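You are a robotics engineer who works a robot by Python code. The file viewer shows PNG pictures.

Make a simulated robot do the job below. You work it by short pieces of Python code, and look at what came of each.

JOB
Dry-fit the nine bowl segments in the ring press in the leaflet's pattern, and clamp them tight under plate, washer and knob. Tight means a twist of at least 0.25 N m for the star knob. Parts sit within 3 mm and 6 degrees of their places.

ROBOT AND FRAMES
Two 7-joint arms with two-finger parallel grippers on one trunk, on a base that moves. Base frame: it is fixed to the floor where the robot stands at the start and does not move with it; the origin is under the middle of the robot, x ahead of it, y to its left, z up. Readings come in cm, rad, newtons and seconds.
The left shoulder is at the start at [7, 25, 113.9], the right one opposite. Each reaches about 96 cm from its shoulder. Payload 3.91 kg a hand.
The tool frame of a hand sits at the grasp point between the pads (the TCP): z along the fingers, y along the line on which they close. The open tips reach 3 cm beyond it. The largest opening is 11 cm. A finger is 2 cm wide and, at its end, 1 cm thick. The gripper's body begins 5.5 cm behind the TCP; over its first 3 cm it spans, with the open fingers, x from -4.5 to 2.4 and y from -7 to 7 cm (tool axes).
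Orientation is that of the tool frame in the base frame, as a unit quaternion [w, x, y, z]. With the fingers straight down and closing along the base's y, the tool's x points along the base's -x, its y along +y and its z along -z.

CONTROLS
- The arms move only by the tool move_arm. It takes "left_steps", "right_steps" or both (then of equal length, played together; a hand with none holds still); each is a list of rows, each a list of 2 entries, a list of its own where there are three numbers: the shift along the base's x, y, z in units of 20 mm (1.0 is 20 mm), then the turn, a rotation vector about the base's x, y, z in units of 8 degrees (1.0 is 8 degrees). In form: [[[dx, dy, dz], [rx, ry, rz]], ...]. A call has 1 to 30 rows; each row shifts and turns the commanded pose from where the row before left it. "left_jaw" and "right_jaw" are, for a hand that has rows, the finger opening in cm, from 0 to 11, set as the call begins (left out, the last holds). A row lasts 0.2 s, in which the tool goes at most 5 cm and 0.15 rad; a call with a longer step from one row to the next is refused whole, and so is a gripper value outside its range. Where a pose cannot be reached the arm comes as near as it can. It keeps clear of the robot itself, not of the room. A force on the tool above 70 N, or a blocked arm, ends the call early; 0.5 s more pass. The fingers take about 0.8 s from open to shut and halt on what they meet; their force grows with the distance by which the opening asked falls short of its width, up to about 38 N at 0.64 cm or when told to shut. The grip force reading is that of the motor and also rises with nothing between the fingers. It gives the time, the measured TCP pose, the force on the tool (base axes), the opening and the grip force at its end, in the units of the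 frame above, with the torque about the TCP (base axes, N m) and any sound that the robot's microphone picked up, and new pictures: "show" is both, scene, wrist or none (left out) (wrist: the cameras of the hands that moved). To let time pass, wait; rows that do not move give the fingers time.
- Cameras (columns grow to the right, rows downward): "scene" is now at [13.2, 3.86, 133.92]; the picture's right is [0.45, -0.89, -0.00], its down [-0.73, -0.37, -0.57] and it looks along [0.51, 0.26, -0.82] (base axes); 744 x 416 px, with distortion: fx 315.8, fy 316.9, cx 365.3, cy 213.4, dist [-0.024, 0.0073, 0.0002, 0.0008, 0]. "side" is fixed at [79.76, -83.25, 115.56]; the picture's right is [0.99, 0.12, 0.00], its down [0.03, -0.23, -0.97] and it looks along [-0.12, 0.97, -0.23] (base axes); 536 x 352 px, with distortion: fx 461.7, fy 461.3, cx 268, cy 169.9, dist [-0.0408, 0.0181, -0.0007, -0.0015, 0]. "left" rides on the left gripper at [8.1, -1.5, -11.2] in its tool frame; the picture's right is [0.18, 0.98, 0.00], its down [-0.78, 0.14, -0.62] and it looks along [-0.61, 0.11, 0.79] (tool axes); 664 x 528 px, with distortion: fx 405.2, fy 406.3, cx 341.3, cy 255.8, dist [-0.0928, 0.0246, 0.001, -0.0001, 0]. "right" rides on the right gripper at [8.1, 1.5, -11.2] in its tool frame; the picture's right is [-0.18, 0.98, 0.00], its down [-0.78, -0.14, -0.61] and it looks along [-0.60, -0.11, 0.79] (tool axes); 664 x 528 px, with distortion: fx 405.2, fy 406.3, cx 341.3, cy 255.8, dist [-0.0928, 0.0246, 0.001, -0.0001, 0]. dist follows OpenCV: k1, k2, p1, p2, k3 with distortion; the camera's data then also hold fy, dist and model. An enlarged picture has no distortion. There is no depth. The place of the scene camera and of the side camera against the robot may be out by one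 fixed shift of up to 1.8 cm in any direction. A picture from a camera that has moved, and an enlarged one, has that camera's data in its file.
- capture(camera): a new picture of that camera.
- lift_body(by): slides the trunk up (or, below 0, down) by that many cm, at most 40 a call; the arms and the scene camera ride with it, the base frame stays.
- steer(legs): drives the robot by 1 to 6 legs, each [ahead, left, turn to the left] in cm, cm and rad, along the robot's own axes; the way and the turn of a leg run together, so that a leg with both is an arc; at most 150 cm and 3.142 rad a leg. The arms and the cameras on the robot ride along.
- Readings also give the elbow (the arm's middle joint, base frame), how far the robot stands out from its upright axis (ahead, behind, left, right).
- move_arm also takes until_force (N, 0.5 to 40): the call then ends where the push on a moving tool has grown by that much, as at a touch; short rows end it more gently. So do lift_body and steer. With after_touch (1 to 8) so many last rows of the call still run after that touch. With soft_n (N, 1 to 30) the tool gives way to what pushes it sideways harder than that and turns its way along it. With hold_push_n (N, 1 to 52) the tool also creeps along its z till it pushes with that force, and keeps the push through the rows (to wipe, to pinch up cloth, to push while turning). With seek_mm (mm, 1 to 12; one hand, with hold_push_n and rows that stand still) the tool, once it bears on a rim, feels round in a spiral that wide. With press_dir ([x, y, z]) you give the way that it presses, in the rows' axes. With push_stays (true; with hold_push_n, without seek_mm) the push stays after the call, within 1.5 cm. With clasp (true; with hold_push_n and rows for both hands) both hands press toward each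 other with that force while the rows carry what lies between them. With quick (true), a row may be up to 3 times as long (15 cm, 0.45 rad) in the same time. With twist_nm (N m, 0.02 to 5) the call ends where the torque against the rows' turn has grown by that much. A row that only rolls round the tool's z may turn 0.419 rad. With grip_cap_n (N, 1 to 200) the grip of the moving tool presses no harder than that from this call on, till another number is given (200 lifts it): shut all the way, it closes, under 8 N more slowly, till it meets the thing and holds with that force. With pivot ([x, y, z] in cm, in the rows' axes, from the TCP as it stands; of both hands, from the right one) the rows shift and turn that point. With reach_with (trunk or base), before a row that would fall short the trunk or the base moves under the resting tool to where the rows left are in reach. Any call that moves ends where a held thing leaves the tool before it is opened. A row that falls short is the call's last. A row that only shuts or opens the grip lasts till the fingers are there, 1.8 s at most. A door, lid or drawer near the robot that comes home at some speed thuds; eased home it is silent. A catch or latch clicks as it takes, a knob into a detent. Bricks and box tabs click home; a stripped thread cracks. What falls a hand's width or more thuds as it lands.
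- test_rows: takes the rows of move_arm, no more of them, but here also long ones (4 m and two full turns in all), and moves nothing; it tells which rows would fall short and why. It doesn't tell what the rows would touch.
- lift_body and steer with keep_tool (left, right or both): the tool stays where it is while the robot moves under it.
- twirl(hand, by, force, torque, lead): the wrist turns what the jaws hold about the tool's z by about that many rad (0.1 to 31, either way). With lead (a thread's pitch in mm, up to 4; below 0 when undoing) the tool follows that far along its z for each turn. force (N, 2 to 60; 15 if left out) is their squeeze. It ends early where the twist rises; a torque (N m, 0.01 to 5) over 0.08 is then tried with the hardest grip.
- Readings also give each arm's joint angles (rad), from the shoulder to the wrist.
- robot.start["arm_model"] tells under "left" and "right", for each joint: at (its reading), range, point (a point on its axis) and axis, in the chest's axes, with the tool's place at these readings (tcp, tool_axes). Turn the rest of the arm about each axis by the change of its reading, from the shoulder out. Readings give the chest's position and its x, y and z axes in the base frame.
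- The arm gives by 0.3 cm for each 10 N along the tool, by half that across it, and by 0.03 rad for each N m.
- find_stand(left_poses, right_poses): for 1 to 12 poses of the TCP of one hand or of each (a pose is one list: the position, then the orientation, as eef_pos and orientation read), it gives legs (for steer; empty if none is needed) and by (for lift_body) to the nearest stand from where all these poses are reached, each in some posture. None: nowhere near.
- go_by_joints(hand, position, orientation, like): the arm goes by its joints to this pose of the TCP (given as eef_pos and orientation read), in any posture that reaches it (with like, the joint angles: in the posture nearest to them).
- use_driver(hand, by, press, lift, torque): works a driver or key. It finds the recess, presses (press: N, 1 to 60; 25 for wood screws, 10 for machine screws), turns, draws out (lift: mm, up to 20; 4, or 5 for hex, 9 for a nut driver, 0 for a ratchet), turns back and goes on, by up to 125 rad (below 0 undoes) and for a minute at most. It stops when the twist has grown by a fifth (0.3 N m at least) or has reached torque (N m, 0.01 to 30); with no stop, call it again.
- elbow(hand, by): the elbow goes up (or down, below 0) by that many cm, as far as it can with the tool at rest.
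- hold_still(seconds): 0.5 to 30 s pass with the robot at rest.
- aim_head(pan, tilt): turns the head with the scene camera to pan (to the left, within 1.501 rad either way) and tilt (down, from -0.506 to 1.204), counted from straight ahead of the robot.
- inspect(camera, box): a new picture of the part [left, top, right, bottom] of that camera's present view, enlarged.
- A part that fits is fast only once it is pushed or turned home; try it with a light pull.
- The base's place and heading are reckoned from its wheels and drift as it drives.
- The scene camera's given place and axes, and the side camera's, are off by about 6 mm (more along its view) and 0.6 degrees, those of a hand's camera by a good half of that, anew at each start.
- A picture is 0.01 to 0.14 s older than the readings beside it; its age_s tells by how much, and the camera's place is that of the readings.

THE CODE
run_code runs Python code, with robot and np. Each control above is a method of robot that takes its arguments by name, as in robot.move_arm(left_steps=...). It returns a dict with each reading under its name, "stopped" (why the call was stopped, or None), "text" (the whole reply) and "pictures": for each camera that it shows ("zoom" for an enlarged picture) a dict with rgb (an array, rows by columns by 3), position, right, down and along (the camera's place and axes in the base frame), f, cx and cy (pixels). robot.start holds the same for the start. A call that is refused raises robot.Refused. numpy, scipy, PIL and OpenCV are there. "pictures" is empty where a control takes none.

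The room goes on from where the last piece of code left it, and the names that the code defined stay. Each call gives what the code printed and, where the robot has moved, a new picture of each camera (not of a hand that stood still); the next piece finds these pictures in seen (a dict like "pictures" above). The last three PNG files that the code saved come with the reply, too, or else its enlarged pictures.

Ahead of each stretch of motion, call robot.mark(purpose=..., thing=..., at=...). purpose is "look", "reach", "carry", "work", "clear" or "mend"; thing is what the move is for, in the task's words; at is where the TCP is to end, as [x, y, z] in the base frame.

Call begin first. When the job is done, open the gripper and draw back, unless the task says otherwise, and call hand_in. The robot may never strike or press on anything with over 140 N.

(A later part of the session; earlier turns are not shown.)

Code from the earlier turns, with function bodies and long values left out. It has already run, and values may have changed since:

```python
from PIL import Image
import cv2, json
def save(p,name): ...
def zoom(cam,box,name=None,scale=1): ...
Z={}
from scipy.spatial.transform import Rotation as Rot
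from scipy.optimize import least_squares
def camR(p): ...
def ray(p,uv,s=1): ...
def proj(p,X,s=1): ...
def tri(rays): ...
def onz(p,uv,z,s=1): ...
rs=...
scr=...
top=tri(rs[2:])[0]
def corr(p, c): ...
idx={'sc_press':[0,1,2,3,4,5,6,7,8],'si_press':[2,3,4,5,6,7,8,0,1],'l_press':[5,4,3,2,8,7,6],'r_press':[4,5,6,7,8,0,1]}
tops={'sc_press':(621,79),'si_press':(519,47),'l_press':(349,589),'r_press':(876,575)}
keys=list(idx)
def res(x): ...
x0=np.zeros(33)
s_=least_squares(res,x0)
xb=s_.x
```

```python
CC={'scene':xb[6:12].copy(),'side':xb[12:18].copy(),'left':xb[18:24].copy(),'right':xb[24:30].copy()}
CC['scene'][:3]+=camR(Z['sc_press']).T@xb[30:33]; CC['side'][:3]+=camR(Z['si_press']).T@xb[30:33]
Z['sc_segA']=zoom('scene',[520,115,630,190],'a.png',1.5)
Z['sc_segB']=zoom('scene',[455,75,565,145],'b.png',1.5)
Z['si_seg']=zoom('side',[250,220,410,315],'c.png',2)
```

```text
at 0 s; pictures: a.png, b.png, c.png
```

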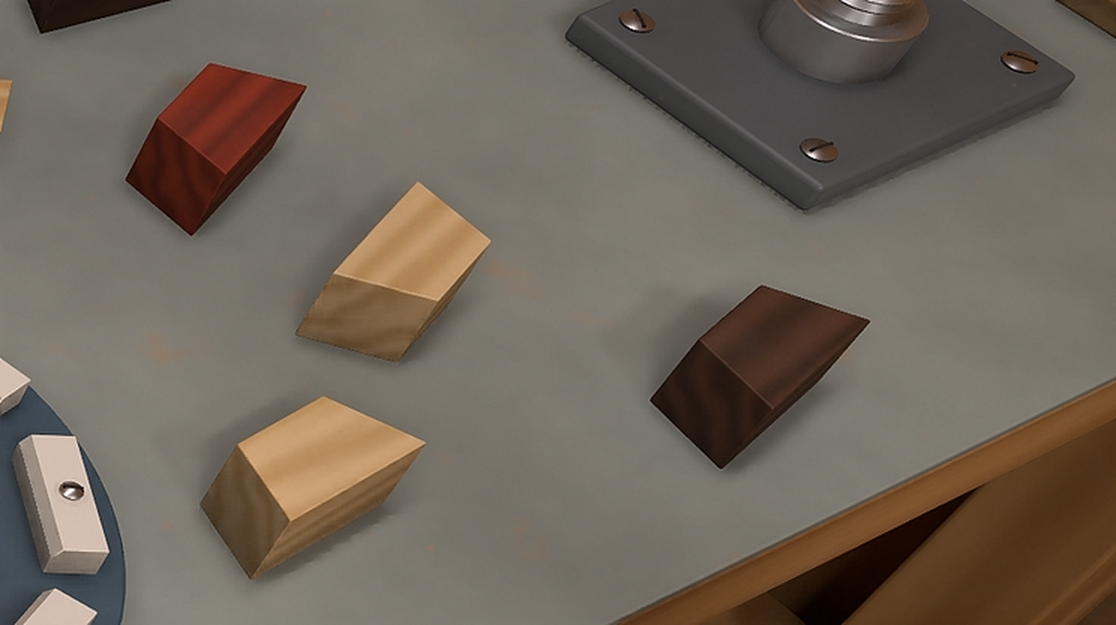

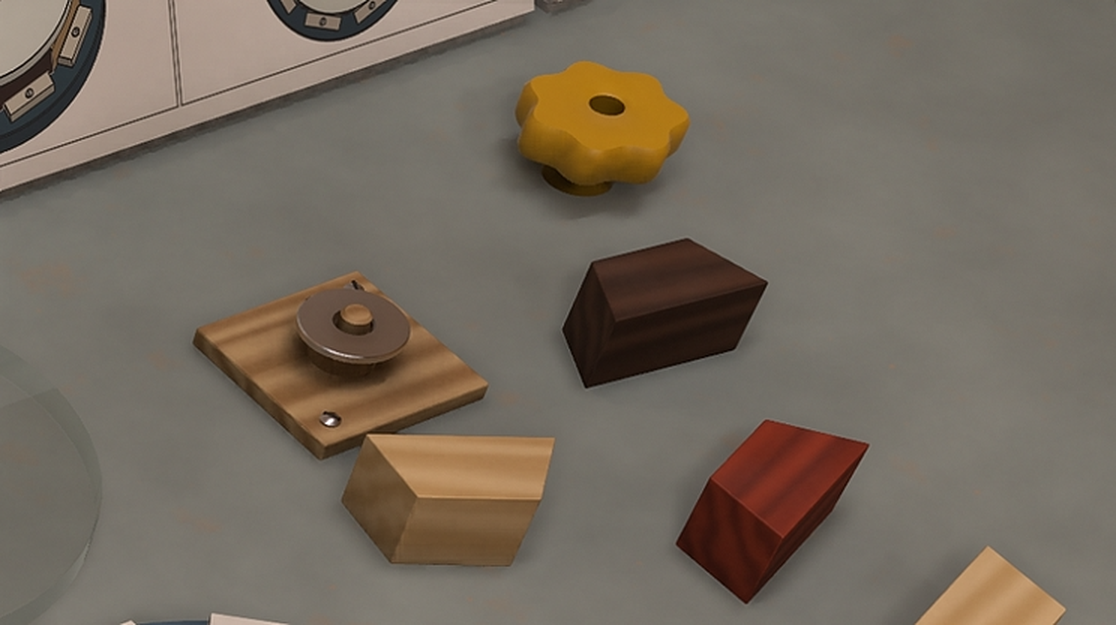

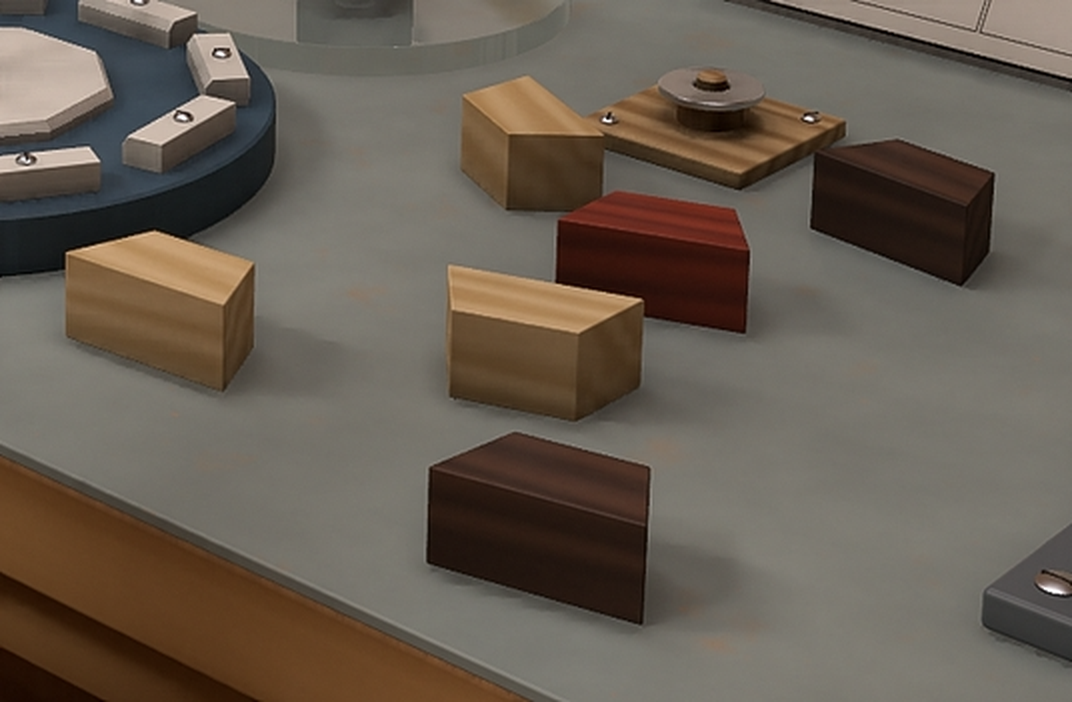

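```python
Z['sc_segL']=zoom('scene',[140,200,350,320])
Z['si_R3']=zoom('side',[50,160,140,220],'a.png',2)
SC={'sc_press':1.5,'si_press':2,'l_press':1.5,'r_press':1.5,'sc_segA':1.5,'sc_segB':1.5,'si_seg':2,'r_seg':1.5,'sc_segL':1.5,'si_R3':2}
def camof(k): return {'sc':0,'si':1,'l':2,'r':3}[k.split('_')[0]]
obs={
'L1':{'sc_segA':{0:(291,519),1:(426,443),2:(324,396),3:(238,445),4:(251,579),7:(200,505)},
 'si_seg':{0:(66,253),1:(224,305),2:(255,264),3:(156,231),4:(66,338),5:(223,391)},
 'r_seg':{1:(546,268),2:(677,271),5:(518,208)},'l_press':{0:(33,575),3:(118,652),2:(87,724),4:(83,541),7:(165,614)}},
'L2':{'sc_segA':{0:(419,181),1:(334,273),2:(437,301),3:(491,240),5:(295,334),6:(397,362)},
 'si_seg':{0:(643,299),1:(448,264),2:(451,309),3:(579,333),6:(449,397),7:(576,421),4:(640,386)},
 'r_seg':{0:(610,625),1:(688,454),2:(561,475),3:(515,585),5:(658,389),6:(537,409),7:(492,519)}},
'D1':{'sc_segA':{0:(772,408),1:(870,320),2:(762,285),3:(700,340),4:(721,469),7:(650,401)},
 'si_seg':{0:(429,467),1:(646,524),2:(651,467),3:(516,432),4:(427,563),5:(643,625)},
 'r_seg':{0:(178,514),1:(104,674),2:(220,665),3:(269,562),4:(165,448),5:(94,608),7:(255,497)}},
'R1':{'sc_segA':{0:(225,173),1:(307,85),2:(210,63),3:(158,118),4:(191,236),7:(125,180)},
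 'si_seg':{0:(557,221),1:(749,250),2:(735,208),3:(615,191),5:(746,333)},
 'r_seg':{0:(836,530),1:(757,694),2:(875,675),4:(803,466),5:(725,628)}},
'L3':{'sc_segB':{0:(555,438),1:(367,434),2:(417,497),3:(541,499),5:(342,499),6:(391,563),7:(512,565)},
 'si_seg':{0:(604,136),1:(527,75),2:(462,95),3:(510,134),7:(507,209),6:(461,168)}},
'D2':{'sc_segB':{0:(615,320),1:(768,282),2:(688,238),3:(592,262),4:(586,388),5:(734,349),7:(562,330)},
 'si_seg':{0:(815,151),1:(967,205),2:(995,172),3:(897,138),4:(811,228),5:(962,286)}},
'R2':{'sc_segL':{0:(292,120),1:(147,164),2:(177,211),3:(273,183),4:(320,152),7:(301,213),6:(210,242)}},
'D3':{'sc_segL':{0:(473,191),1:(404,106),2:(353,162),3:(397,217),4:(497,221),7:(423,248)}}}
def segpts(x,y,a,z0,Lo,Li,W,H):
    L=np.array([[W/2,-Lo/2],[W/2,Lo/2],[-W/2,Li/2],[-W/2,-Li/2]])
    c,s=np.cos(a),np.sin(a); P=L@np.array([[c,s],[-s,c]])+[x,y]
    return np.vstack([np.c_[P,np.full(4,z0+H)],np.c_[P,np.full(4,z0)]])
names=list(obs)
def getq(x,k):
    i=camof(k); q=corr(Z[k],x[6+6*i:12+6*i])
    if i<2: q['position']=q['position']+x[30:33]
    return q
def res2(x):
    out=list(res(x[:33])); z0,Lo,Li,W,H=x[33:38]
    for j,n in enumerate(names):
        P=segpts(*x[38+3*j:41+3*j],z0,Lo,Li,W,H)
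        for k,o in obs[n].items():
            q=getq(x,k); out+=list(((proj(q,P[list(o)],SC[k])-np.array(list(o.values())))/1.5).ravel())
    return np.array(out)
x0=list(xb)+[80,5,3.2,2.4,2.4]
for n in names:
    k=list(obs[n])[0]; P=np.array([onz(getq(xb,k),obs[n][k][i],82.4,SC[k]) for i in range(4)])
    u=P[0]+P[1]-P[2]-P[3]; x0+=[*P.mean(0)[:2],np.arctan2(u[1],u[0])]
s_=least_squares(res2,np.array(x0),loss='soft_l1');xb2=s_.x
print(xb2[:6],np.degrees(xb2[4]),s_.cost,len(s_.fun),np.abs(s_.fun).max());print(xb2[6:30].reshape(4,6),xb2[30:33]);print(xb2[33:38])
for j,n in enumerate(names): print(n,xb2[38+3*j:40+3*j],np.degrees(xb2[40+3*j]))
print(np.sqrt(np.diag(np.linalg.inv(s_.jac.T@s_.jac)))[[0,1,2,3,4,5,33,34,35,36,37]])
```

```text
[65.163  3.285 82.599  8.083  0.235 89.086] 13.44386062547188 31.43226975836296 327 2.789319753791869
[[ 0.005  0.122 -0.118 -0.001 -0.012  0.002]
 [ 0.235  0.081  0.062  0.001  0.004 -0.001]
 [-0.056  0.144 -0.366 -0.001 -0.     0.004]
 [ 0.047 -0.177  0.127  0.009 -0.001 -0.003]] [ 0.503 -0.14  -0.73 ]
[79.851  5.146  3.3    2.551  2.345]
L1 [73.108 -9.696] -121.61943875922798
L2 [ 82.239 -10.973] 72.47627592878875
D1 [ 82.794 -20.015] -114.09470813603536
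R1 [85.858 -5.09 ] -106.19686936909368
L3 [82.235  2.54 ] 24.46834867436334
D2 [93.112 -0.574] -133.8071828320028
R2 [25.121 50.258] 49.046857050555275
D3 [28.199 44.147] -19.022191719123985
[0.259 0.161 0.318 0.035 0.003 0.302 0.325 0.026 0.021 0.015 0.015]
at 0 s; pictures: a.png
```

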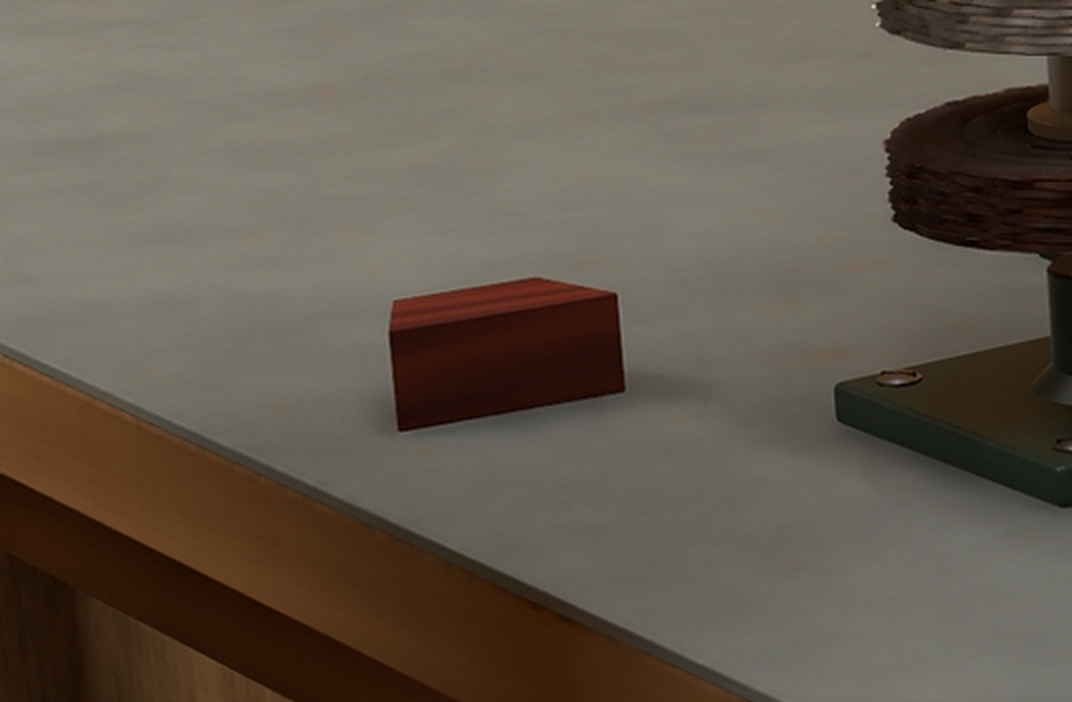

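```python
obs['R3']={'si_R3':{0:(388,331),1:(617,293),2:(537,277),3:(393,300),4:(399,432),5:(626,391)},'sc_segL':{1:(601,485),5:(622,511)}}
names=list(obs)
P=np.array([onz(getq(xb2,'si_R3'),obs['R3']['si_R3'][i],82.2,2) for i in range(4)]);u=P[0]+P[1]-P[2]-P[3]
s_=least_squares(res2,np.r_[xb2,P.mean(0)[:2],np.arctan2(u[1],u[0])],loss='soft_l1');xb2=s_.x
print(xb2[:6],np.degrees(xb2[4]),s_.cost,len(s_.fun),np.abs(s_.fun).max());print(xb2[6:30].reshape(4,6),xb2[30:33]);print(xb2[33:38])
SEG={}
for j,n in enumerate(names):
    SEG[n]=xb2[38+3*j:41+3*j].copy(); print(n,xb2[38+3*j:40+3*j],np.degrees(xb2[40+3*j]))
CC={'scene':xb2[6:12].copy(),'side':xb2[12:18].copy(),'left':xb2[18:24].copy(),'right':xb2[24:30].copy()}
CC['scene'][:3]+=camR(Z['sc_press']).T@xb2[30:33]; CC['side'][:3]+=camR(Z['si_press']).T@xb2[30:33]
ZT=xb2[33]
S0=corr(robot.start['pictures']['scene'],CC['scene']); SI0=corr(robot.start['pictures']['side'],CC['side'])
print('front edge',[onz(S0,uv,ZT) for uv in [(296,331),(450,256),(620,172),(735,117)]])
print('leaflet foot',[onz(S0,uv,ZT) for uv in [(212,176),(378,119),(506,77),(600,47)]])
print('leaflet top', tri([ray(S0,(145,23)),ray(SI0,(226,87))]))
print('arbor top',tri([ray(S0,(281,182)),ray(SI0,(142,128))]))
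print('wheel',tri([ray(S0,(400,214)),ray(SI0,(171,201))]))
print('knob',tri([ray(getq(xb2,'sc_segB'),(606,104),1.5),ray(SI0,(425,235))]))
print('washer peg',tri([ray(getq(xb2,'sc_segB'),(357,314),1.5),ray(getq(xb2,'si_seg'),(711,73),2)]))
print('plate',tri([ray(S0,(430,118)),ray(SI0,(303,201))]))
print('mandrel',tri([ray(S0,(617,106)),ray(SI0,(449,278))]))
# top-down mosaic
def topdown(q,z,x0=0,x1=130,y0=-45,y1=85,res=7):
    xs=np.linspace(x1,x0,int((x1-x0)*res)); ys=np.linspace(y1,y0,int((y1-y0)*res))
    X,Y=np.meshgrid(xs,ys,indexing='ij'); uv=proj(q,np.c_[X.ravel(),Y.ravel(),np.full(X.size,z)]).astype(np.float32)
    return cv2.remap(np.asarray(q['rgb']).astype(np.uint8),uv[:,0].reshape(X.shape),uv[:,1].reshape(X.shape),cv2.INTER_LINEAR)
im=topdown(S0,ZT)
for x in range(0,131,10): cv2.line(im,(0,int((130-x)*7)),(910,int((130-x)*7)),(255,255,0),1); cv2.putText(im,str(x),(2,int((130-x)*7)-2),0,.5,(255,255,255))
for y in range(-40,81,10): cv2.line(im,(int((85-y)*7),0),(int((85-y)*7),910),(255,255,0),1); cv2.putText(im,str(y),(int((85-y)*7),14),0,.5,(255,255,255))
Image.fromarray(im).save('a.png')
Z['si_knob']=zoom('side',[385,215,475,265],'b.png',2)
Z['si_plate']=zoom('side',[270,190,380,255],'c.png',2)
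```

```text
[65.155  3.281 82.599  8.08   0.235 89.084] 13.443211194622204 33.051303874353266 343 2.841608504467814
[[-0.014  0.126 -0.096 -0.001 -0.012  0.002]
 [ 0.251  0.075  0.03   0.001  0.003 -0.   ]
 [-0.068  0.134 -0.363 -0.001 -0.     0.004]
 [ 0.057 -0.171  0.117  0.009 -0.001 -0.003]] [ 0.538 -0.11  -0.754]
[79.843  5.148  3.299  2.55   2.348]
L1 [73.104 -9.698] -121.62639956635307
L2 [ 82.236 -10.979] 72.47326431732938
D1 [ 82.794 -20.02 ] -114.09850360371603
R1 [85.852 -5.098] -106.1916712620468
L3 [82.226  2.528] 24.46697357297156
D2 [93.1   -0.591] -133.8109607303585
R2 [25.168 50.222] 49.03208423538839
D3 [28.241 44.118] -19.055755465921752
R3 [19.111 28.997] -43.60994239761573
front edge [array([20.386, 20.69 , 79.843]), array([44.846,  2.479, 79.843]), array([ 82.251, -25.31 ,  79.843]), array([116.729, -51.428,  79.843])]
leaflet foot [array([40.092, 57.084, 79.843]), array([74.502, 31.692, 79.843]), array([108.37 ,   6.158,  79.843]), array([139.296, -17.488,  79.843])]
leaflet top (array([ 48.834,  66.657, 106.85 ]), [0.47, 0.47])
arbor top (array([34.672, 28.757, 98.068]), [0.01, 0.01])
wheel (array([46.71 , 13.808, 83.739]), [0.12, 0.12])
knob (array([100.651,   2.73 ,  82.28 ]), [0.05, 0.05])
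washer peg (array([87.89 ,  7.015, 81.901]), [0.03, 0.03])
plate (array([76.387, 18.655, 83.335]), [0.03, 0.03])
mandrel (array([ 98.951, -21.075,  84.932]), [0.05, 0.05])
at 0 s; pictures: a.png, b.png, c.png
```

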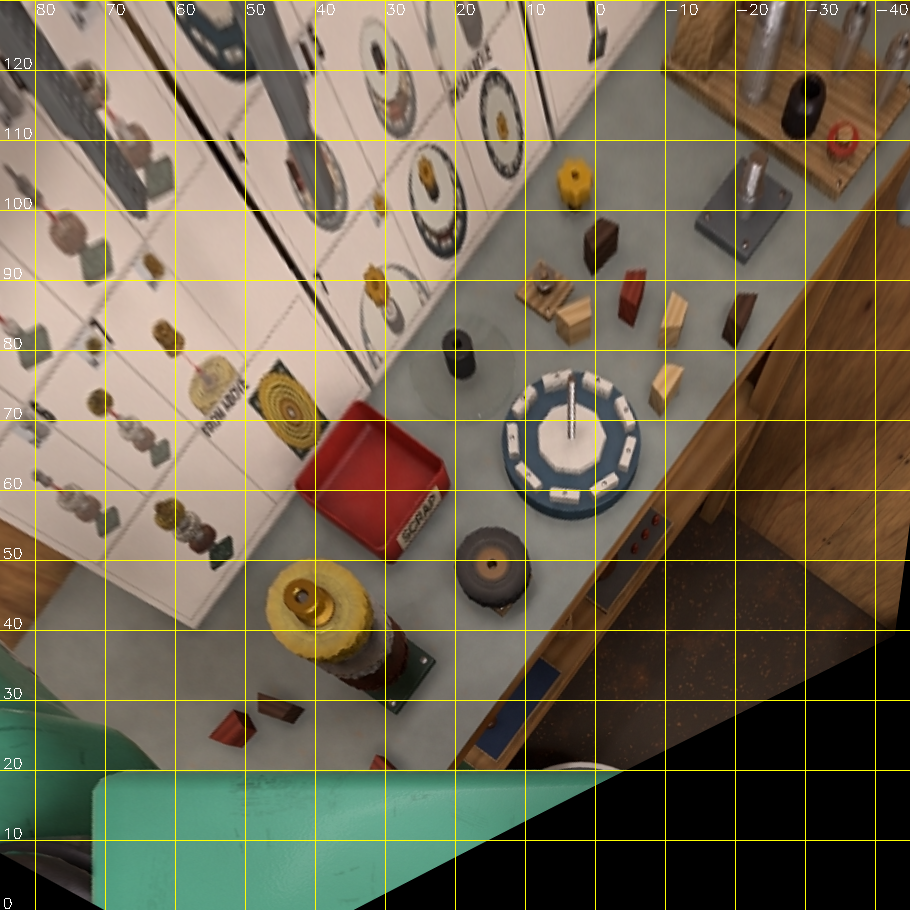

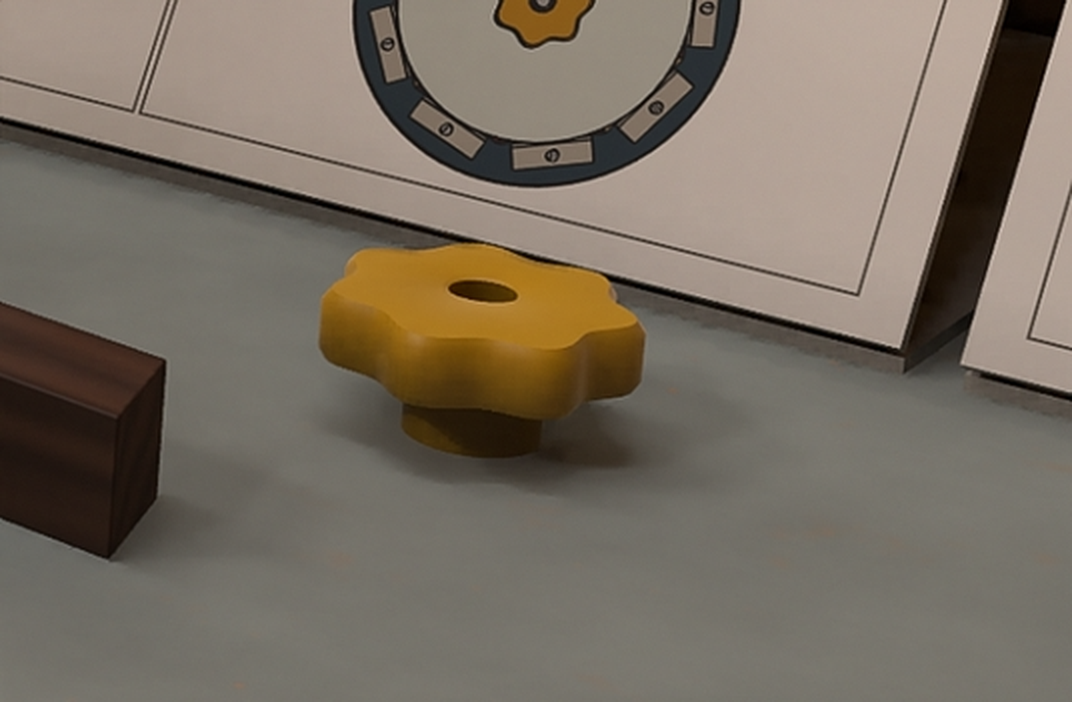

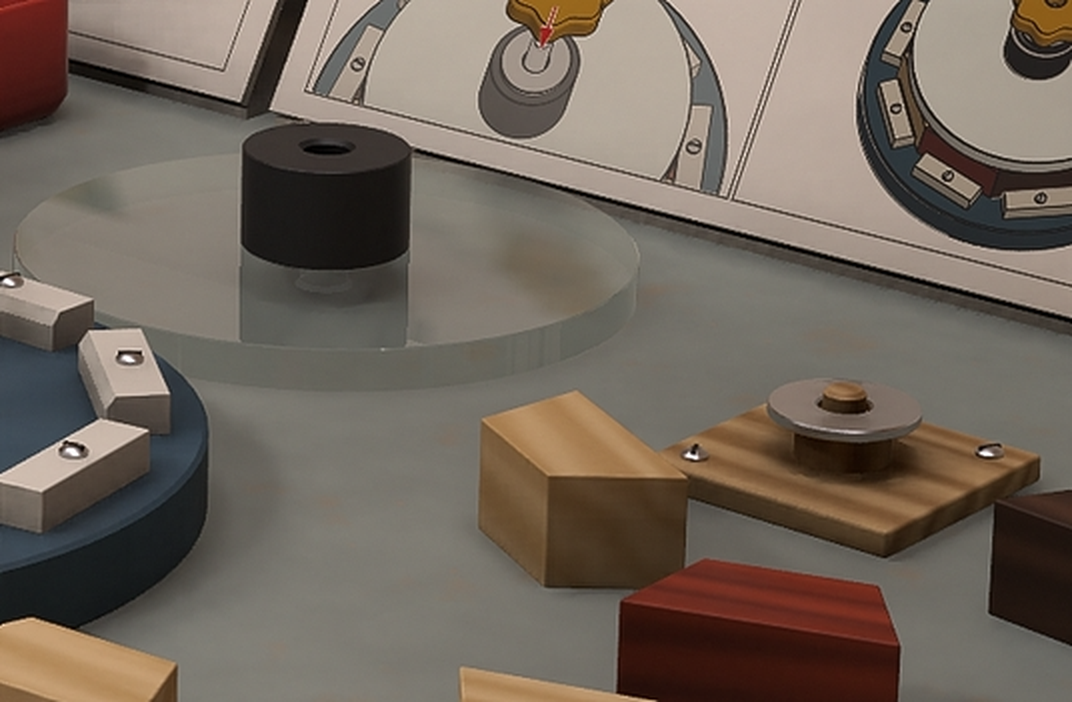

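```python
R0=corr(robot.start['pictures']['right'],CC['right'])
def topdown2(q,z,x0,x1,y0,y1,res):
    xs=np.linspace(x1,x0,int((x1-x0)*res)); ys=np.linspace(y1,y0,int((y1-y0)*res))
    X,Y=np.meshgrid(xs,ys,indexing='ij'); P=np.c_[X.ravel(),Y.ravel(),np.full(X.size,z)]
    c=(P-q['position'])@camR(q); ok=(c[:,2]>0)&(np.hypot(c[:,0],c[:,1])<1.6*c[:,2])
    uv=proj(q,P).astype(np.float32); uv[~ok]=-10
    return cv2.remap(np.asarray(q['rgb']).astype(np.uint8),uv[:,0].reshape(X.shape),uv[:,1].reshape(X.shape),cv2.INTER_LINEAR)
ims=[]
for q in (S0,R0):
    im=topdown2(q,0,-40,140,-130,50,3)
    for c in [(0,0),(21.6,-26.2)]: cv2.circle(im,(int((50-c[1])*3),int((140-c[0])*3)),87,(255,255,0),1)
    ims.append(im)
Image.fromarray(np.hstack(ims)).save('a.png')
Z['si_rg']=zoom('side',[20,0,200,120],'b.png',2)
Z['si_lg']=zoom('side',[130,0,280,98],'c.png',2)
```

```text
at 0 s; pictures: a.png, b.png, c.png
```

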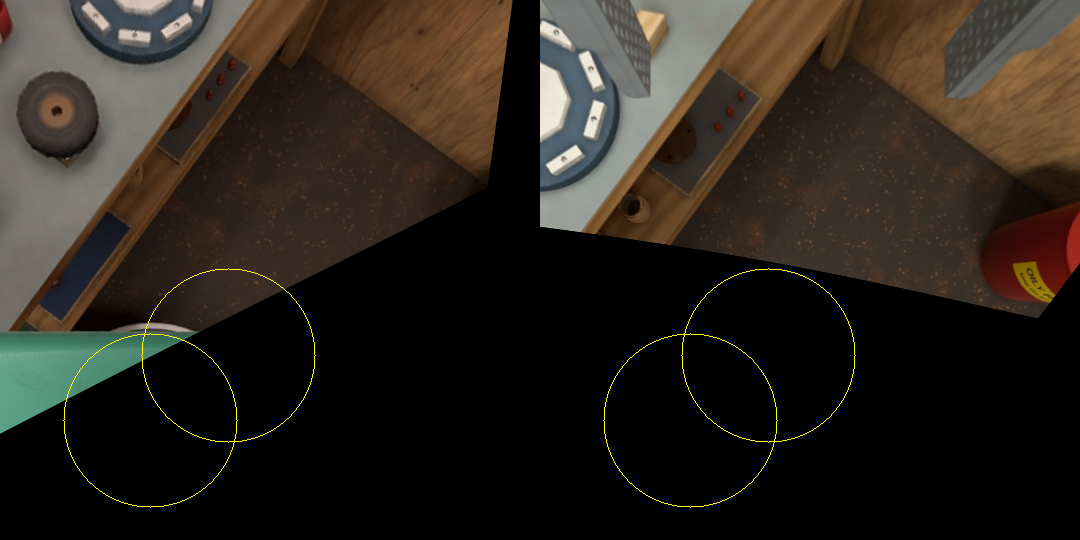

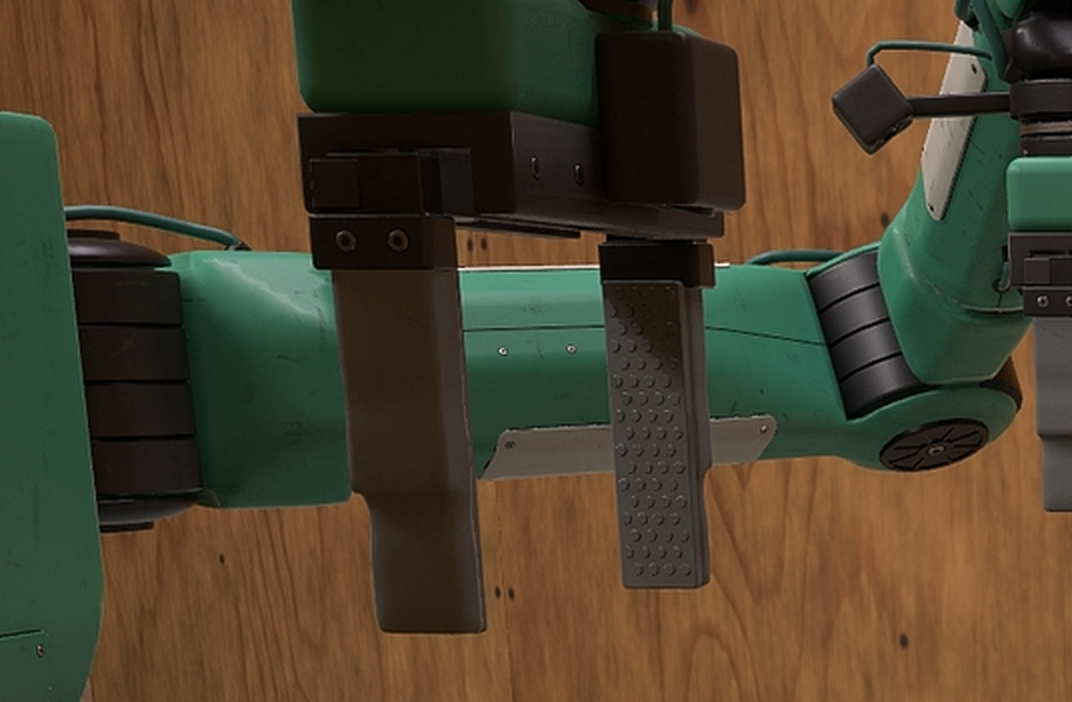

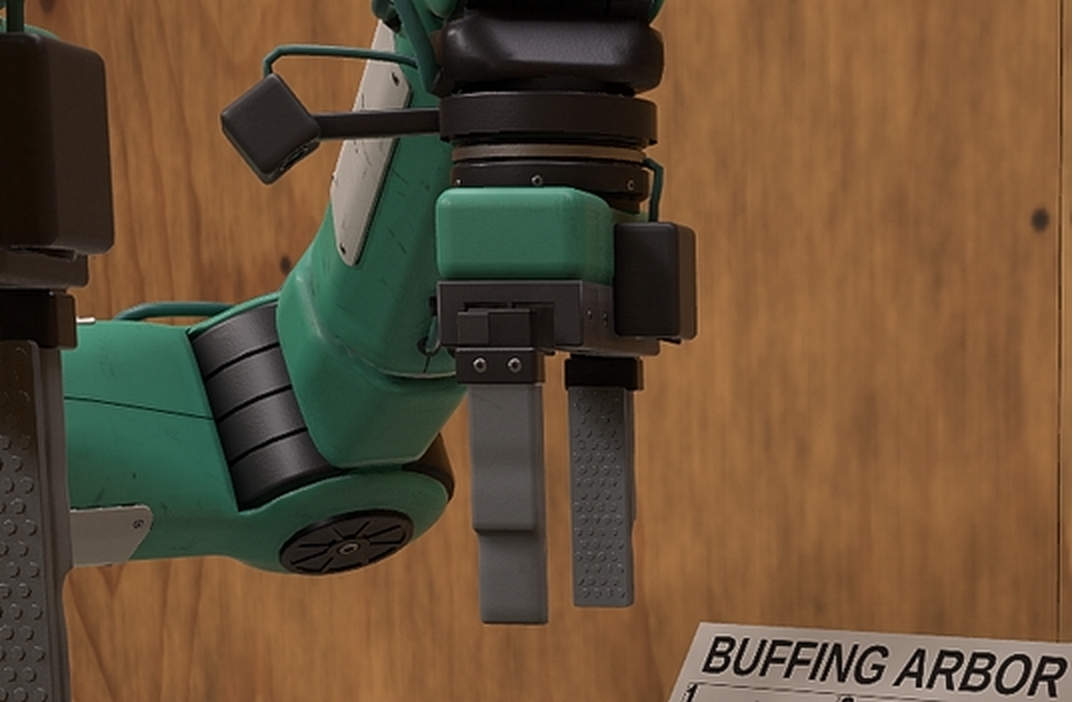

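```python
AM=robot.start['arm_model']
def fk(h,q,full=False):
    m=AM[h]; R=np.eye(3); t=np.zeros(3); pts=[];axs=[]
    for i in range(7):
        a=np.array(m['axis'][i]);a/=np.linalg.norm(a); p=np.array(m['point'][i])
        pts.append(R@p+t);axs.append(R@a)
        Ri=Rot.from_rotvec(a*(q[i]-m['at'][i])).as_matrix()
        t=R@(p-Ri@p)+t; R=R@Ri
    P=R@np.array(m['tcp'])+t; T=R@np.array(m['tool_axes']).T
    return (P,T,np.array(pts),np.array(axs)) if full else (P,T)
def Rz(d): return Rot.from_euler('z',d,degrees=True).as_matrix()
DOWN=np.diag([-1.,1,-1])
def Rtool(yaw): return Rz(yaw)@DOWN   # yaw 0: closing along base y, camera on the -x side
def ik(h,P,T,q0,it=60):
    q=np.array(q0,float); rg=np.array(AM[h]['range'])
    for _ in range(it):
        p,t,pts,axs=fk(h,q,True)
        e=np.r_[(P-p)/30,Rot.from_matrix(T@t.T).as_rotvec()]
        if np.linalg.norm(e)<1e-4: break
        J=np.vstack([np.cross(axs,p-pts).T/30,axs.T])
        dq=J.T@np.linalg.solve(J@J.T+1e-3*np.eye(6),e)
        q=np.clip(q+dq*min(1,.3/np.abs(dq).max()),rg[:,0],rg[:,1])
    return q,np.linalg.norm(e)
eb=np.array([np.cos(np.radians(-36.8)),np.sin(np.radians(-36.8))]); nb=np.array([-eb[1],eb[0]])
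PC=xb2[:2].copy()
def slot(a,r=5.85): return PC+r*np.array([np.cos(np.radians(a)),np.sin(np.radians(a))])
def trystand(t,n,hd,zc=113.8):
    b=t*eb+n*nb; print('stand',b,hd)
    for h,lst in [('right',[('L1',SEG['L1'][:2]),('D1',SEG['D1'][:2]),('D2',SEG['D2'][:2]),('knob',[100.6,2.7]),('plate',[76.4,18.7]),('press',PC),('s173',slot(173))]),('left',[('R2',SEG['R2'][:2]),('R3',SEG['R3'][:2]),('s-27',slot(-27)),('s93',slot(93))])]:
        q=np.array(AM[h]['at'])
        for nme,xy in lst:
            for z in ([85] if h=='right' else [85,104]):
                P=Rz(-hd)@np.r_[np.array(xy)-b,z-zc]-[0.58,0,0]
                q1,e=ik(h,P,Rtool(0),q); print(h,nme,P.round(0),q1.round(2),round(e,3),'elbow',fk(h,q1,True)[2][3].round(0))
trystand(33,-7,53.2)
```

```text
stand [ 22.231 -25.373] 53.2
right L1 [ 42. -31. -29.] [ 1.05  1.2  -1.29  2.22  1.31 -1.52  1.01] 0.0 elbow [ 21. -62.  -7.]
right D1 [ 40. -45. -29.] [ 1.    1.53 -1.28  2.15  1.4  -1.35  0.63] 0.0 elbow [ 10. -65.  -1.]
right D2 [ 62. -42. -29.] [ 1.17  1.   -1.25  1.52  1.36 -1.54  0.49] 0.0 elbow [ 28. -58.  -8.]
right knob [ 69. -46. -29.] [ 1.23  0.86 -1.25  1.17  1.35 -1.54  0.28] 0.0 elbow [ 33. -54.  -8.]
right plate [ 67. -17. -29.] [ 1.26  0.51 -1.33  1.38  1.29 -1.6   0.83] 0.0 elbow [ 41. -43. -10.]
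right press [ 48. -17. -29.] [ 1.16  0.77 -1.37  2.05  1.28 -1.63  1.24] 0.0 elbow [ 34. -52. -11.]
right s173 [ 45. -12. -29.] [ 1.18  0.67 -1.41  2.1   1.26 -1.65  1.4 ] 0.0 elbow [ 37. -48. -12.]
left R2 [ 62.  43. -29.] [ 1.17  1.01 -1.25  1.51 -1.78  1.54 -2.67] 0.0 elbow [28. 58. -8.]
left R2 [ 62.  43. -10.] [ 1.45  1.   -1.16  1.52 -1.66  1.88 -2.65] 0.0 elbow [30. 58. -2.]
left R3 [ 41.  35. -29.] [ 1.03  1.31 -1.28  2.24 -1.82  1.47 -2.22] 0.0 elbow [17. 63. -6.]
left R3 [ 41.  35. -10.] [ 1.38  1.29 -1.07  2.24 -1.41  1.85 -2.18] 0.0 elbow [19. 63. -1.]
left s-27 [ 49. -23. -29.] [ 1.31 -0.24 -1.53  1.25 -1.84  1.59 -1.66] 0.0 elbow [ 44.  14. -10.]
left s-27 [ 49. -23. -10.] [ 1.6  -0.25 -1.36  1.25 -1.6   1.77 -1.64] 0.0 elbow [45. 13.  2.]
left s93 [ 53. -13. -29.] [ 1.29 -0.   -1.49  1.43 -1.85  1.61 -1.72] 0.0 elbow [ 45.  23. -11.]
left s93 [ 53. -13. -10.] [ 1.57 -0.02 -1.34  1.44 -1.6   1.8  -1.68] 0.0 elbow [46. 22.  1.]
at 0 s; pictures: none, as the robot has not moved
```

```python
robot.mark(purpose='look',thing='floor in front of the ring press',at=[52.6,-24.1,112.1])
r=robot.aim_head(pan=-0.9,tilt=1.2); print(r['text'])
```

```text
time: 1.9
left_eef_pos: [53.05, 25.13, 112.1]
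left_orientation: [-0.001, 0.0, 1.0, -0.001]
left_contact_force: [-0.4, 0.2, 0.1]
left_ft_torque: [-0.02, -0.03, -0.01]
left_finger_gap: 11.0
left_finger_force: 0.0
left_joint angles: [1.587, 0.836, -1.115, 1.873, -1.412, 2.012, -2.068]
left_elbow: [35.0, 53.48, 115.35]
right_eef_pos: [52.59, -24.15, 112.16]
right_orientation: [-0.001, 0.0, 1.0, 0.0]
right_contact_force: [-0.2, 0.5, 0.0]
right_ft_torque: [-0.01, -0.02, 0.0]
right_finger_gap: 10.98
right_finger_force: 0.0
right_joint angles: [1.588, 0.822, -1.112, 1.892, 1.74, -2.012, 1.112]
right_elbow: [35.36, -53.34, 115.19]
trunk travel left (down, up): [-57.4, 36.6]
robot x, y, heading: [0.02, -0.21, 0.0]
stands out: [58.7, 29.0, 61.8, 61.3]
chest position: [0.58, 0.01, 113.78]
chest axes: [[1.0, 0.0, -0.0039], [0.0, 1.0, 0.0], [0.0039, 0.0, 1.0]]
head pan, tilt: [-0.902, 1.199]
at 2 s; pictures: scene, side
```

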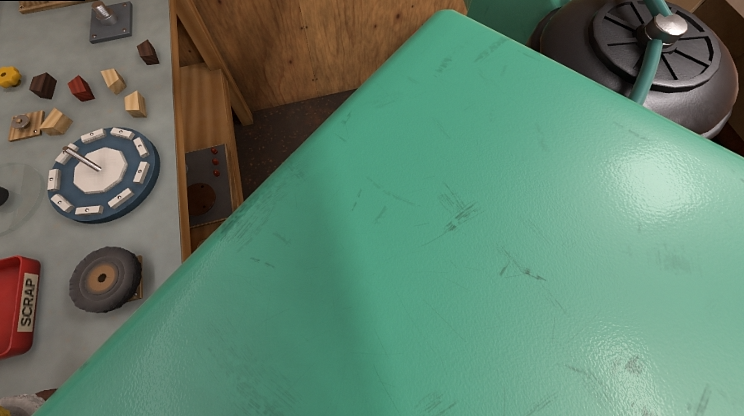

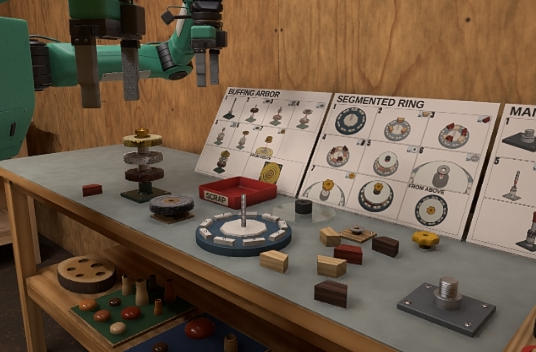

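```python
b=37*eb-7*nb; th=np.radians(53.2)
d=b-np.array([0.02,-0.21]); leg=(Rz(-np.degrees(th/2))[:2,:2]@d)/(np.sin(th/2)/(th/2)); print(b,leg)
robot.mark(purpose='reach',thing='stand at the ring press',at=list(np.r_[b+Rz(53.2)[:2,:2]@[52.6,-24.1],112.1]))
r=robot.aim_head(pan=-0.1,tilt=0.85)
r=robot.lift_body(by=12,keep_tool='both'); print(r['stopped'],r['left_eef_pos'],r['right_eef_pos'])
r=robot.steer(legs=[[float(leg[0]),float(leg[1]),float(th)]]); print(r['text']); last=r
```

```text
[ 25.434 -27.769] [ 10.767 -37.349]
None [53.11, 25.04, 111.89] [52.62, -24.18, 112.1]
time: 8.7
left_eef_pos: [34.7, 30.8, 112.06]
left_orientation: [0.0, -0.467, 0.884, -0.001]
left_contact_force: [-0.5, 0.4, -0.4]
left_ft_torque: [-0.01, -0.01, 0.01]
left_finger_gap: 11.0
left_finger_force: 0.1
left_joint angles: [1.4, 0.899, -1.203, 1.967, -1.581, 1.826, -2.094]
left_elbow: [-1.07, 31.14, 121.89]
right_eef_pos: [74.95, 2.76, 112.19]
right_orientation: [-0.001, -0.467, 0.884, -0.001]
right_contact_force: [-0.4, 0.4, -0.5]
right_ft_torque: [-0.05, 0.02, 0.03]
right_finger_gap: 10.98
right_finger_force: 0.0
right_joint angles: [1.4, 0.883, -1.203, 1.988, 1.564, -1.829, 1.084]
right_elbow: [89.6, -30.35, 121.76]
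trunk travel left (down, up): [-69.2, 24.8]
robot x, y, heading: [25.14, -27.05, 0.971]
stands out: [58.5, 29.0, 63.2, 62.6]
chest position: [25.61, -26.82, 125.62]
chest axes: [[0.5638, 0.8259, -0.0036], [-0.8259, 0.5638, -0.0007], [0.0014, 0.0033, 1.0]]
head pan, tilt: [-0.099, 0.85]
at 9 s; pictures: scene, right, left, side
```

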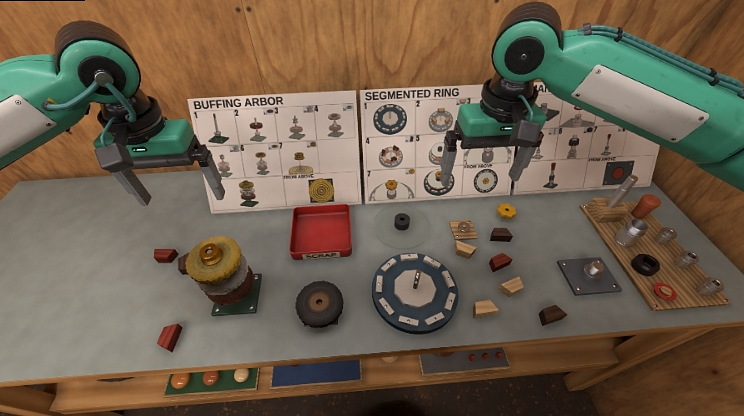

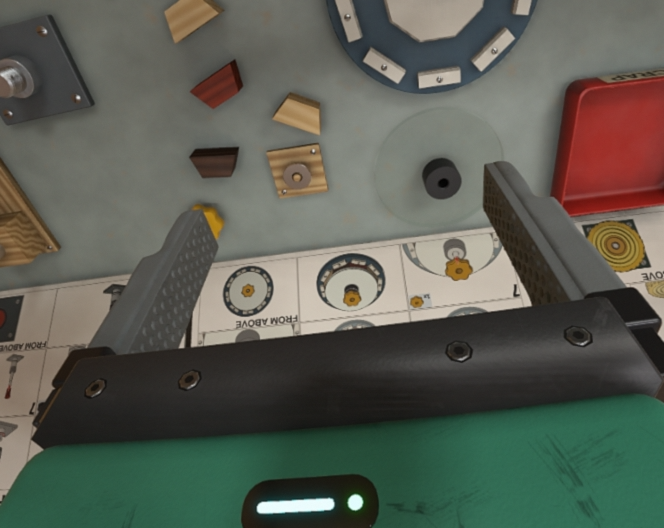

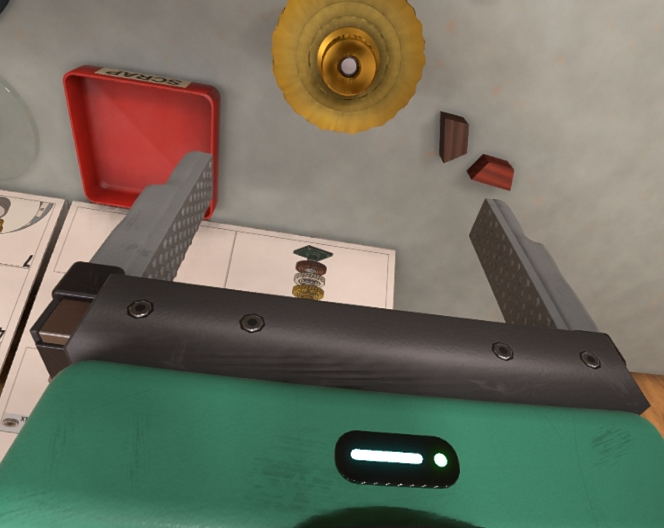

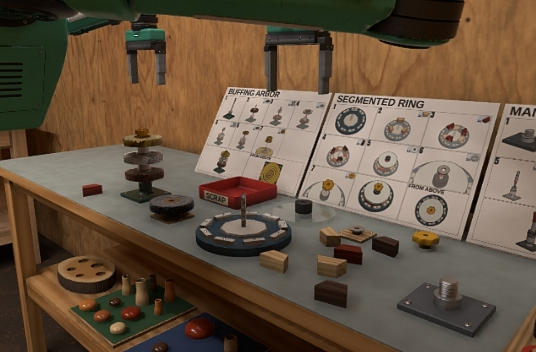

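```python
from scipy.ndimage import map_coordinates, gaussian_filter
def prism_faces(n):
    return [list(range(n)),list(range(2*n-1,n-1,-1))]+[[i,i+n,(i+1)%n+n,(i+1)%n] for i in range(n)]
def loft_faces(n,m):
    F=[list(range(n)),list(range(m*n-1,(m-1)*n-1,-1))]
    for j in range(m-1): F+=[[j*n+i,j*n+i+n,j*n+(i+1)%n+n,j*n+(i+1)%n] for i in range(n)]
    return F
_ec={}
class Solid:
    def __init__(s,V,F,name='',use=True,smooth=0):
        s.V=np.asarray(V,float);s.F=F;s.name=name;s.use=use;s.smooth=smooth
    def edges(s):
        key=str(s.F)
        if key not in _ec:
            E={}
            for fi,f in enumerate(s.F):
                for a,b in zip(f,f[1:]+f[:1]): E.setdefault((min(a,b),max(a,b)),[]).append(fi)
            _ec[key]=E
        return _ec[key]
    def planes(s):
        c=s.V.mean(0);N=[];D=[]
        for f in s.F:
            P=s.V[f];n=np.cross(P-P.mean(0),np.roll(P,-1,0)-P.mean(0)).sum(0);n/=np.linalg.norm(n)+1e-12
            if n@(P[0]-c)<0:n=-n
            N.append(n);D.append(n@P[0])
        return np.array(N),np.array(D)
def occl(sol,o,X,grow=0):
    N,D=sol.planes();D=D+grow;d=X-o;den=d@N.T;num=D-N@o
    with np.errstate(divide='ignore',invalid='ignore'): t=num/den
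    tin=np.where(den<0,t,-np.inf).max(1);tout=np.where(den>0,t,np.inf).min(1)
    return (tin<tout)&(tin<1-0.03/np.linalg.norm(d,axis=1))&(tout>0)
def cyl(c,r,z0,z1,name,n=32,use=True,r1=None):
    a=np.arange(n)*2*np.pi/n;P=np.c_[np.cos(a),np.sin(a)];r1=r if r1 is None else r1
    return Solid(np.vstack([np.c_[P*r1+c[:2],np.full(n,z1)],np.c_[P*r+c[:2],np.full(n,z0)]]),prism_faces(n),name,use,smooth=n)
PD=dict(ri=7.25,ro=8.6,hl=1.8,hs=.85,c=.25,cv=.25,rh=4.4,hh=.55,ch=.25,chv=.25,Rb=9.5,tb=1.8,rs=.48,hst=7.45)
def press_solids(cx,cy,a0,zb,d):
    S=[]
    prof=np.array([[d['ri'],0],[d['ro'],0],[d['ro'],d['hs']],[d['ri']+d['c'],d['hs']],[d['ri'],d['hs']-d['cv']]])
    for k in range(9):
        a=a0+k*np.radians(40);u=np.array([np.cos(a),np.sin(a),0]);v=np.array([-u[1],u[0],0])
        P=np.array([cx,cy,zb])+np.outer(prof[:,0],u)+np.outer(prof[:,1],[0,0,1])
        S.append(Solid(np.vstack([P+v*d['hl'],P-v*d['hl']]),prism_faces(5),'stop%d'%k))
    a=a0+np.radians(20+40*np.arange(9));U=np.c_[np.cos(a),np.sin(a)]/np.cos(np.radians(20))
    V=np.vstack([np.c_[U*r+[cx,cy],np.full(9,zb+z)] for r,z in [(d['rh']-d['ch'],d['hh']),(d['rh'],d['hh']-d['chv']),(d['rh'],0)]])
    S.append(Solid(V,loft_faces(9,3),'hub'))
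    S.append(cyl(np.array([cx,cy]),d['rs']+.05,zb+d['hh'],zb+d['hst'],'stud',n=12,use=False))
    return S
SD=list(xb2[34:38])
def seg_solid(x,y,a,z0,name,sd=None,use=True): return Solid(segpts(x,y,a,z0,*(SD if sd is None else sd)),prism_faces(4),name,use)
def quatR(q): return Rot.from_quat([q[1],q[2],q[3],q[0]]).as_matrix()
def box(x0,x1,y0,y1,z0,z1): return np.array([[x0,y0,z1],[x1,y0,z1],[x1,y1,z1],[x0,y1,z1],[x0,y0,z0],[x1,y0,z0],[x1,y1,z0],[x0,y1,z0]],float)
def hand_solids(P,T,gap):
    g=gap/2;B=[box(-1.1,1.1,g-.05,g+1.1,0,3.1),box(-1.1,1.1,-g-1.1,-g+.05,0,3.1),box(-1.2,1.2,g-.05,g+2.0,-5.5,0.3),box(-1.2,1.2,-g-2.0,-g+.05,-5.5,0.3),box(-2.5,2.5,-7,7,-11,-6.2)]
    return [Solid(b@T.T+P,prism_faces(4),'hand',False) for b in B]
def samples(q,S,step=7,minang=0.06,grow=0.05):
    o=np.array(q['position']);H,W=q['rgb'].shape[:2];out=[]
    for si,s in enumerate(S):
        if not s.use: continue
        if ((s.V-o)@q['along']).min()<3: continue
        uvs=proj(q,s.V)
        if uvs[:,0].max()<0 or uvs[:,1].max()<0 or uvs[:,0].min()>W or uvs[:,1].min()>H: continue
        N,D=s.planes();fr=(N@o-D)/np.linalg.norm(o-s.V.mean(0))
        for (a,b),fs in s.edges().items():
            if max(fr[fs])<(0 if s.smooth else minang): continue
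            if s.smooth and b-a==s.smooth and min(fr[fs])>0: continue
            L=np.linalg.norm(uvs[a]-uvs[b]);n=min(int(L/step),60)
            if s.smooth and b-a!=s.smooth: ts=[.5]
            elif L<14: continue
            else: ts=np.linspace(5/L,1-5/L,max(n,1))
            out+=[(si,a,b,t) for t in ts]
    if not out: return np.zeros((0,4))
    out=np.array(out);X=spts(S,out)[0];uv=proj(q,X)
    ok=(uv[:,0]>5)&(uv[:,1]>5)&(uv[:,0]<W-6)&(uv[:,1]<H-6)
    for si,s in enumerate(S): ok&=~(occl(s,o,X,grow if s.use else 2*grow)&(out[:,0]!=si))
    return out[ok]
def spts(S,sm):
    off=np.cumsum([0]+[len(s.V) for s in S]);V=np.vstack([s.V for s in S]);i=sm[:,:3].astype(int)
    A=V[off[i[:,0]]+i[:,1]];B=V[off[i[:,0]]+i[:,2]]
    return A+(B-A)*sm[:,3:4],(B-A)/np.linalg.norm(B-A,axis=1,keepdims=True)
def match(q,S,rng,thr=2.0,**kw):
    sm=samples(q,S,**kw)
    if len(sm)==0: return sm,np.zeros((0,2)),np.zeros((0,2))
    X,dv=spts(S,sm);uv=proj(q,X);t=proj(q,X+.01*dv)-uv;t/=np.linalg.norm(t,axis=1,keepdims=True);n=np.c_[-t[:,1],t[:,0]]
    im=gaussian_filter(np.asarray(q['rgb'],float),(.7,.7,0));ds=np.arange(-rng-1.5,rng+1.51,.5)
    pr=0
    for o in (-2,-1,0,1,2):
        C=uv[:,None]+n[:,None]*ds[None,:,None]+t[:,None]*o
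        pr=pr+np.stack([map_coordinates(im[...,c],[C[...,1],C[...,0]],order=1,mode='nearest') for c in range(3)],-1)/5
    g=np.linalg.norm(pr[:,2:]-pr[:,:-2],axis=-1);dd=ds[1:-1]
    pk=(g[:,1:-1]>=g[:,:-2])&(g[:,1:-1]>=g[:,2:])&(g[:,1:-1]>thr)
    sc=np.where(pk,np.sqrt(g[:,1:-1])*np.exp(-.5*(dd[1:-1]/(rng*.8))**2),0);j=sc.argmax(1)+1;ok=sc.max(1)>0;I=np.arange(len(j))
    a,b,c=g[I,j-1],g[I,j],g[I,j+1];sub=np.clip(.5*(a-c)/(a-2*b+c-1e-9),-1,1)
    d=dd[j]+.5*sub
    return sm[ok],(uv+n*d[:,None])[ok],n[ok]
def eres(q,S,m):
    if len(m[0])==0: return np.zeros(0)
    return ((proj(q,spts(S,m[0])[0])-m[1])*m[2]).sum(1)
def fit(build,x0,rngs=(12,6,3,2),prior=None,verbose=True,**kw):
    x=np.array(x0,float)
    for rg in rngs:
        M=[match(q,S,rg,**kw) for q,S in build(x)]
        def f(x):
            r=[eres(q,S,m) for (q,S),m in zip(build(x),M)];r=np.concatenate(r);c=max(.4,rg/5)
            r=np.sign(r)*c*np.sqrt(np.log1p((r/c)**2))
            return np.r_[r,prior(x)] if prior else r
        s=least_squares(f,x,x_scale='jac',max_nfev=15);x=s.x
    rr=[eres(q,S,m) for (q,S),m in zip(build(x),M)]
    if verbose: print('fit n',[len(r) for r in rr],'med',[round(float(np.median(np.abs(r))),2) if len(r) else None for r in rr])
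    fit.last=s
    return x
def overlay(q,S,name=None,s=1.5,col=(0,255,0)):
    im=cv2.resize(np.asarray(q['rgb']).astype(np.uint8),None,fx=s,fy=s,interpolation=cv2.INTER_CUBIC)
    sm=samples(q,S,step=4)
    if len(sm):
        for u,v in proj(q,spts(S,sm)[0],s): cv2.circle(im,(int(round(u*16)),int(round(v*16))),10,col,-1,cv2.LINE_AA,4)
    if name: Image.fromarray(im).save(name)
    return im
pk=['ri','ro','hl','hs','c','cv','rh','hh','ch','chv']
kk=['sc_press','si_press','l_press','r_press']
def build(x):
    d=dict(PD);d.update(zip(pk,x[:10]))
    return [(getq(xb2,k),press_solids(xb2[0]+x[10+4*i],xb2[1]+x[11+4*i],xb2[4]+x[12+4*i],81.65+x[13+4*i],d)) for i,k in enumerate(kk)]
x0=np.r_[[PD[k] for k in pk],np.zeros(16)]
x=fit(build,x0,(6,4,3,2,2),prior=lambda x:(x-x0)*3)
print(dict(zip(pk,x[:10].round(3))),x[10:].reshape(4,4))
B=build(x);overlay(*B[0],'a.png');overlay(*B[1],'b.png',2);overlay(*B[2],'c.png');
```

```text
fit n [666, 495, 712, 703] med [0.11, 0.14, 0.12, 0.12]
{'ri': np.float64(7.275), 'ro': np.float64(8.631), 'hl': np.float64(2.005), 'hs': np.float64(0.865), 'c': np.float64(0.195), 'cv': np.float64(0.296), 'rh': np.float64(4.565), 'hh': np.float64(0.579), 'ch': np.float64(0.202), 'chv': np.float64(0.304)} [[ 0.026  0.002  0.001 -0.013]
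 [ 0.007  0.005 -0.    -0.007]
 [ 0.021 -0.018 -0.001  0.009]
 [-0.015 -0.038 -0.     0.079]]
at 9 s; pictures: a.png, b.png, c.png
```

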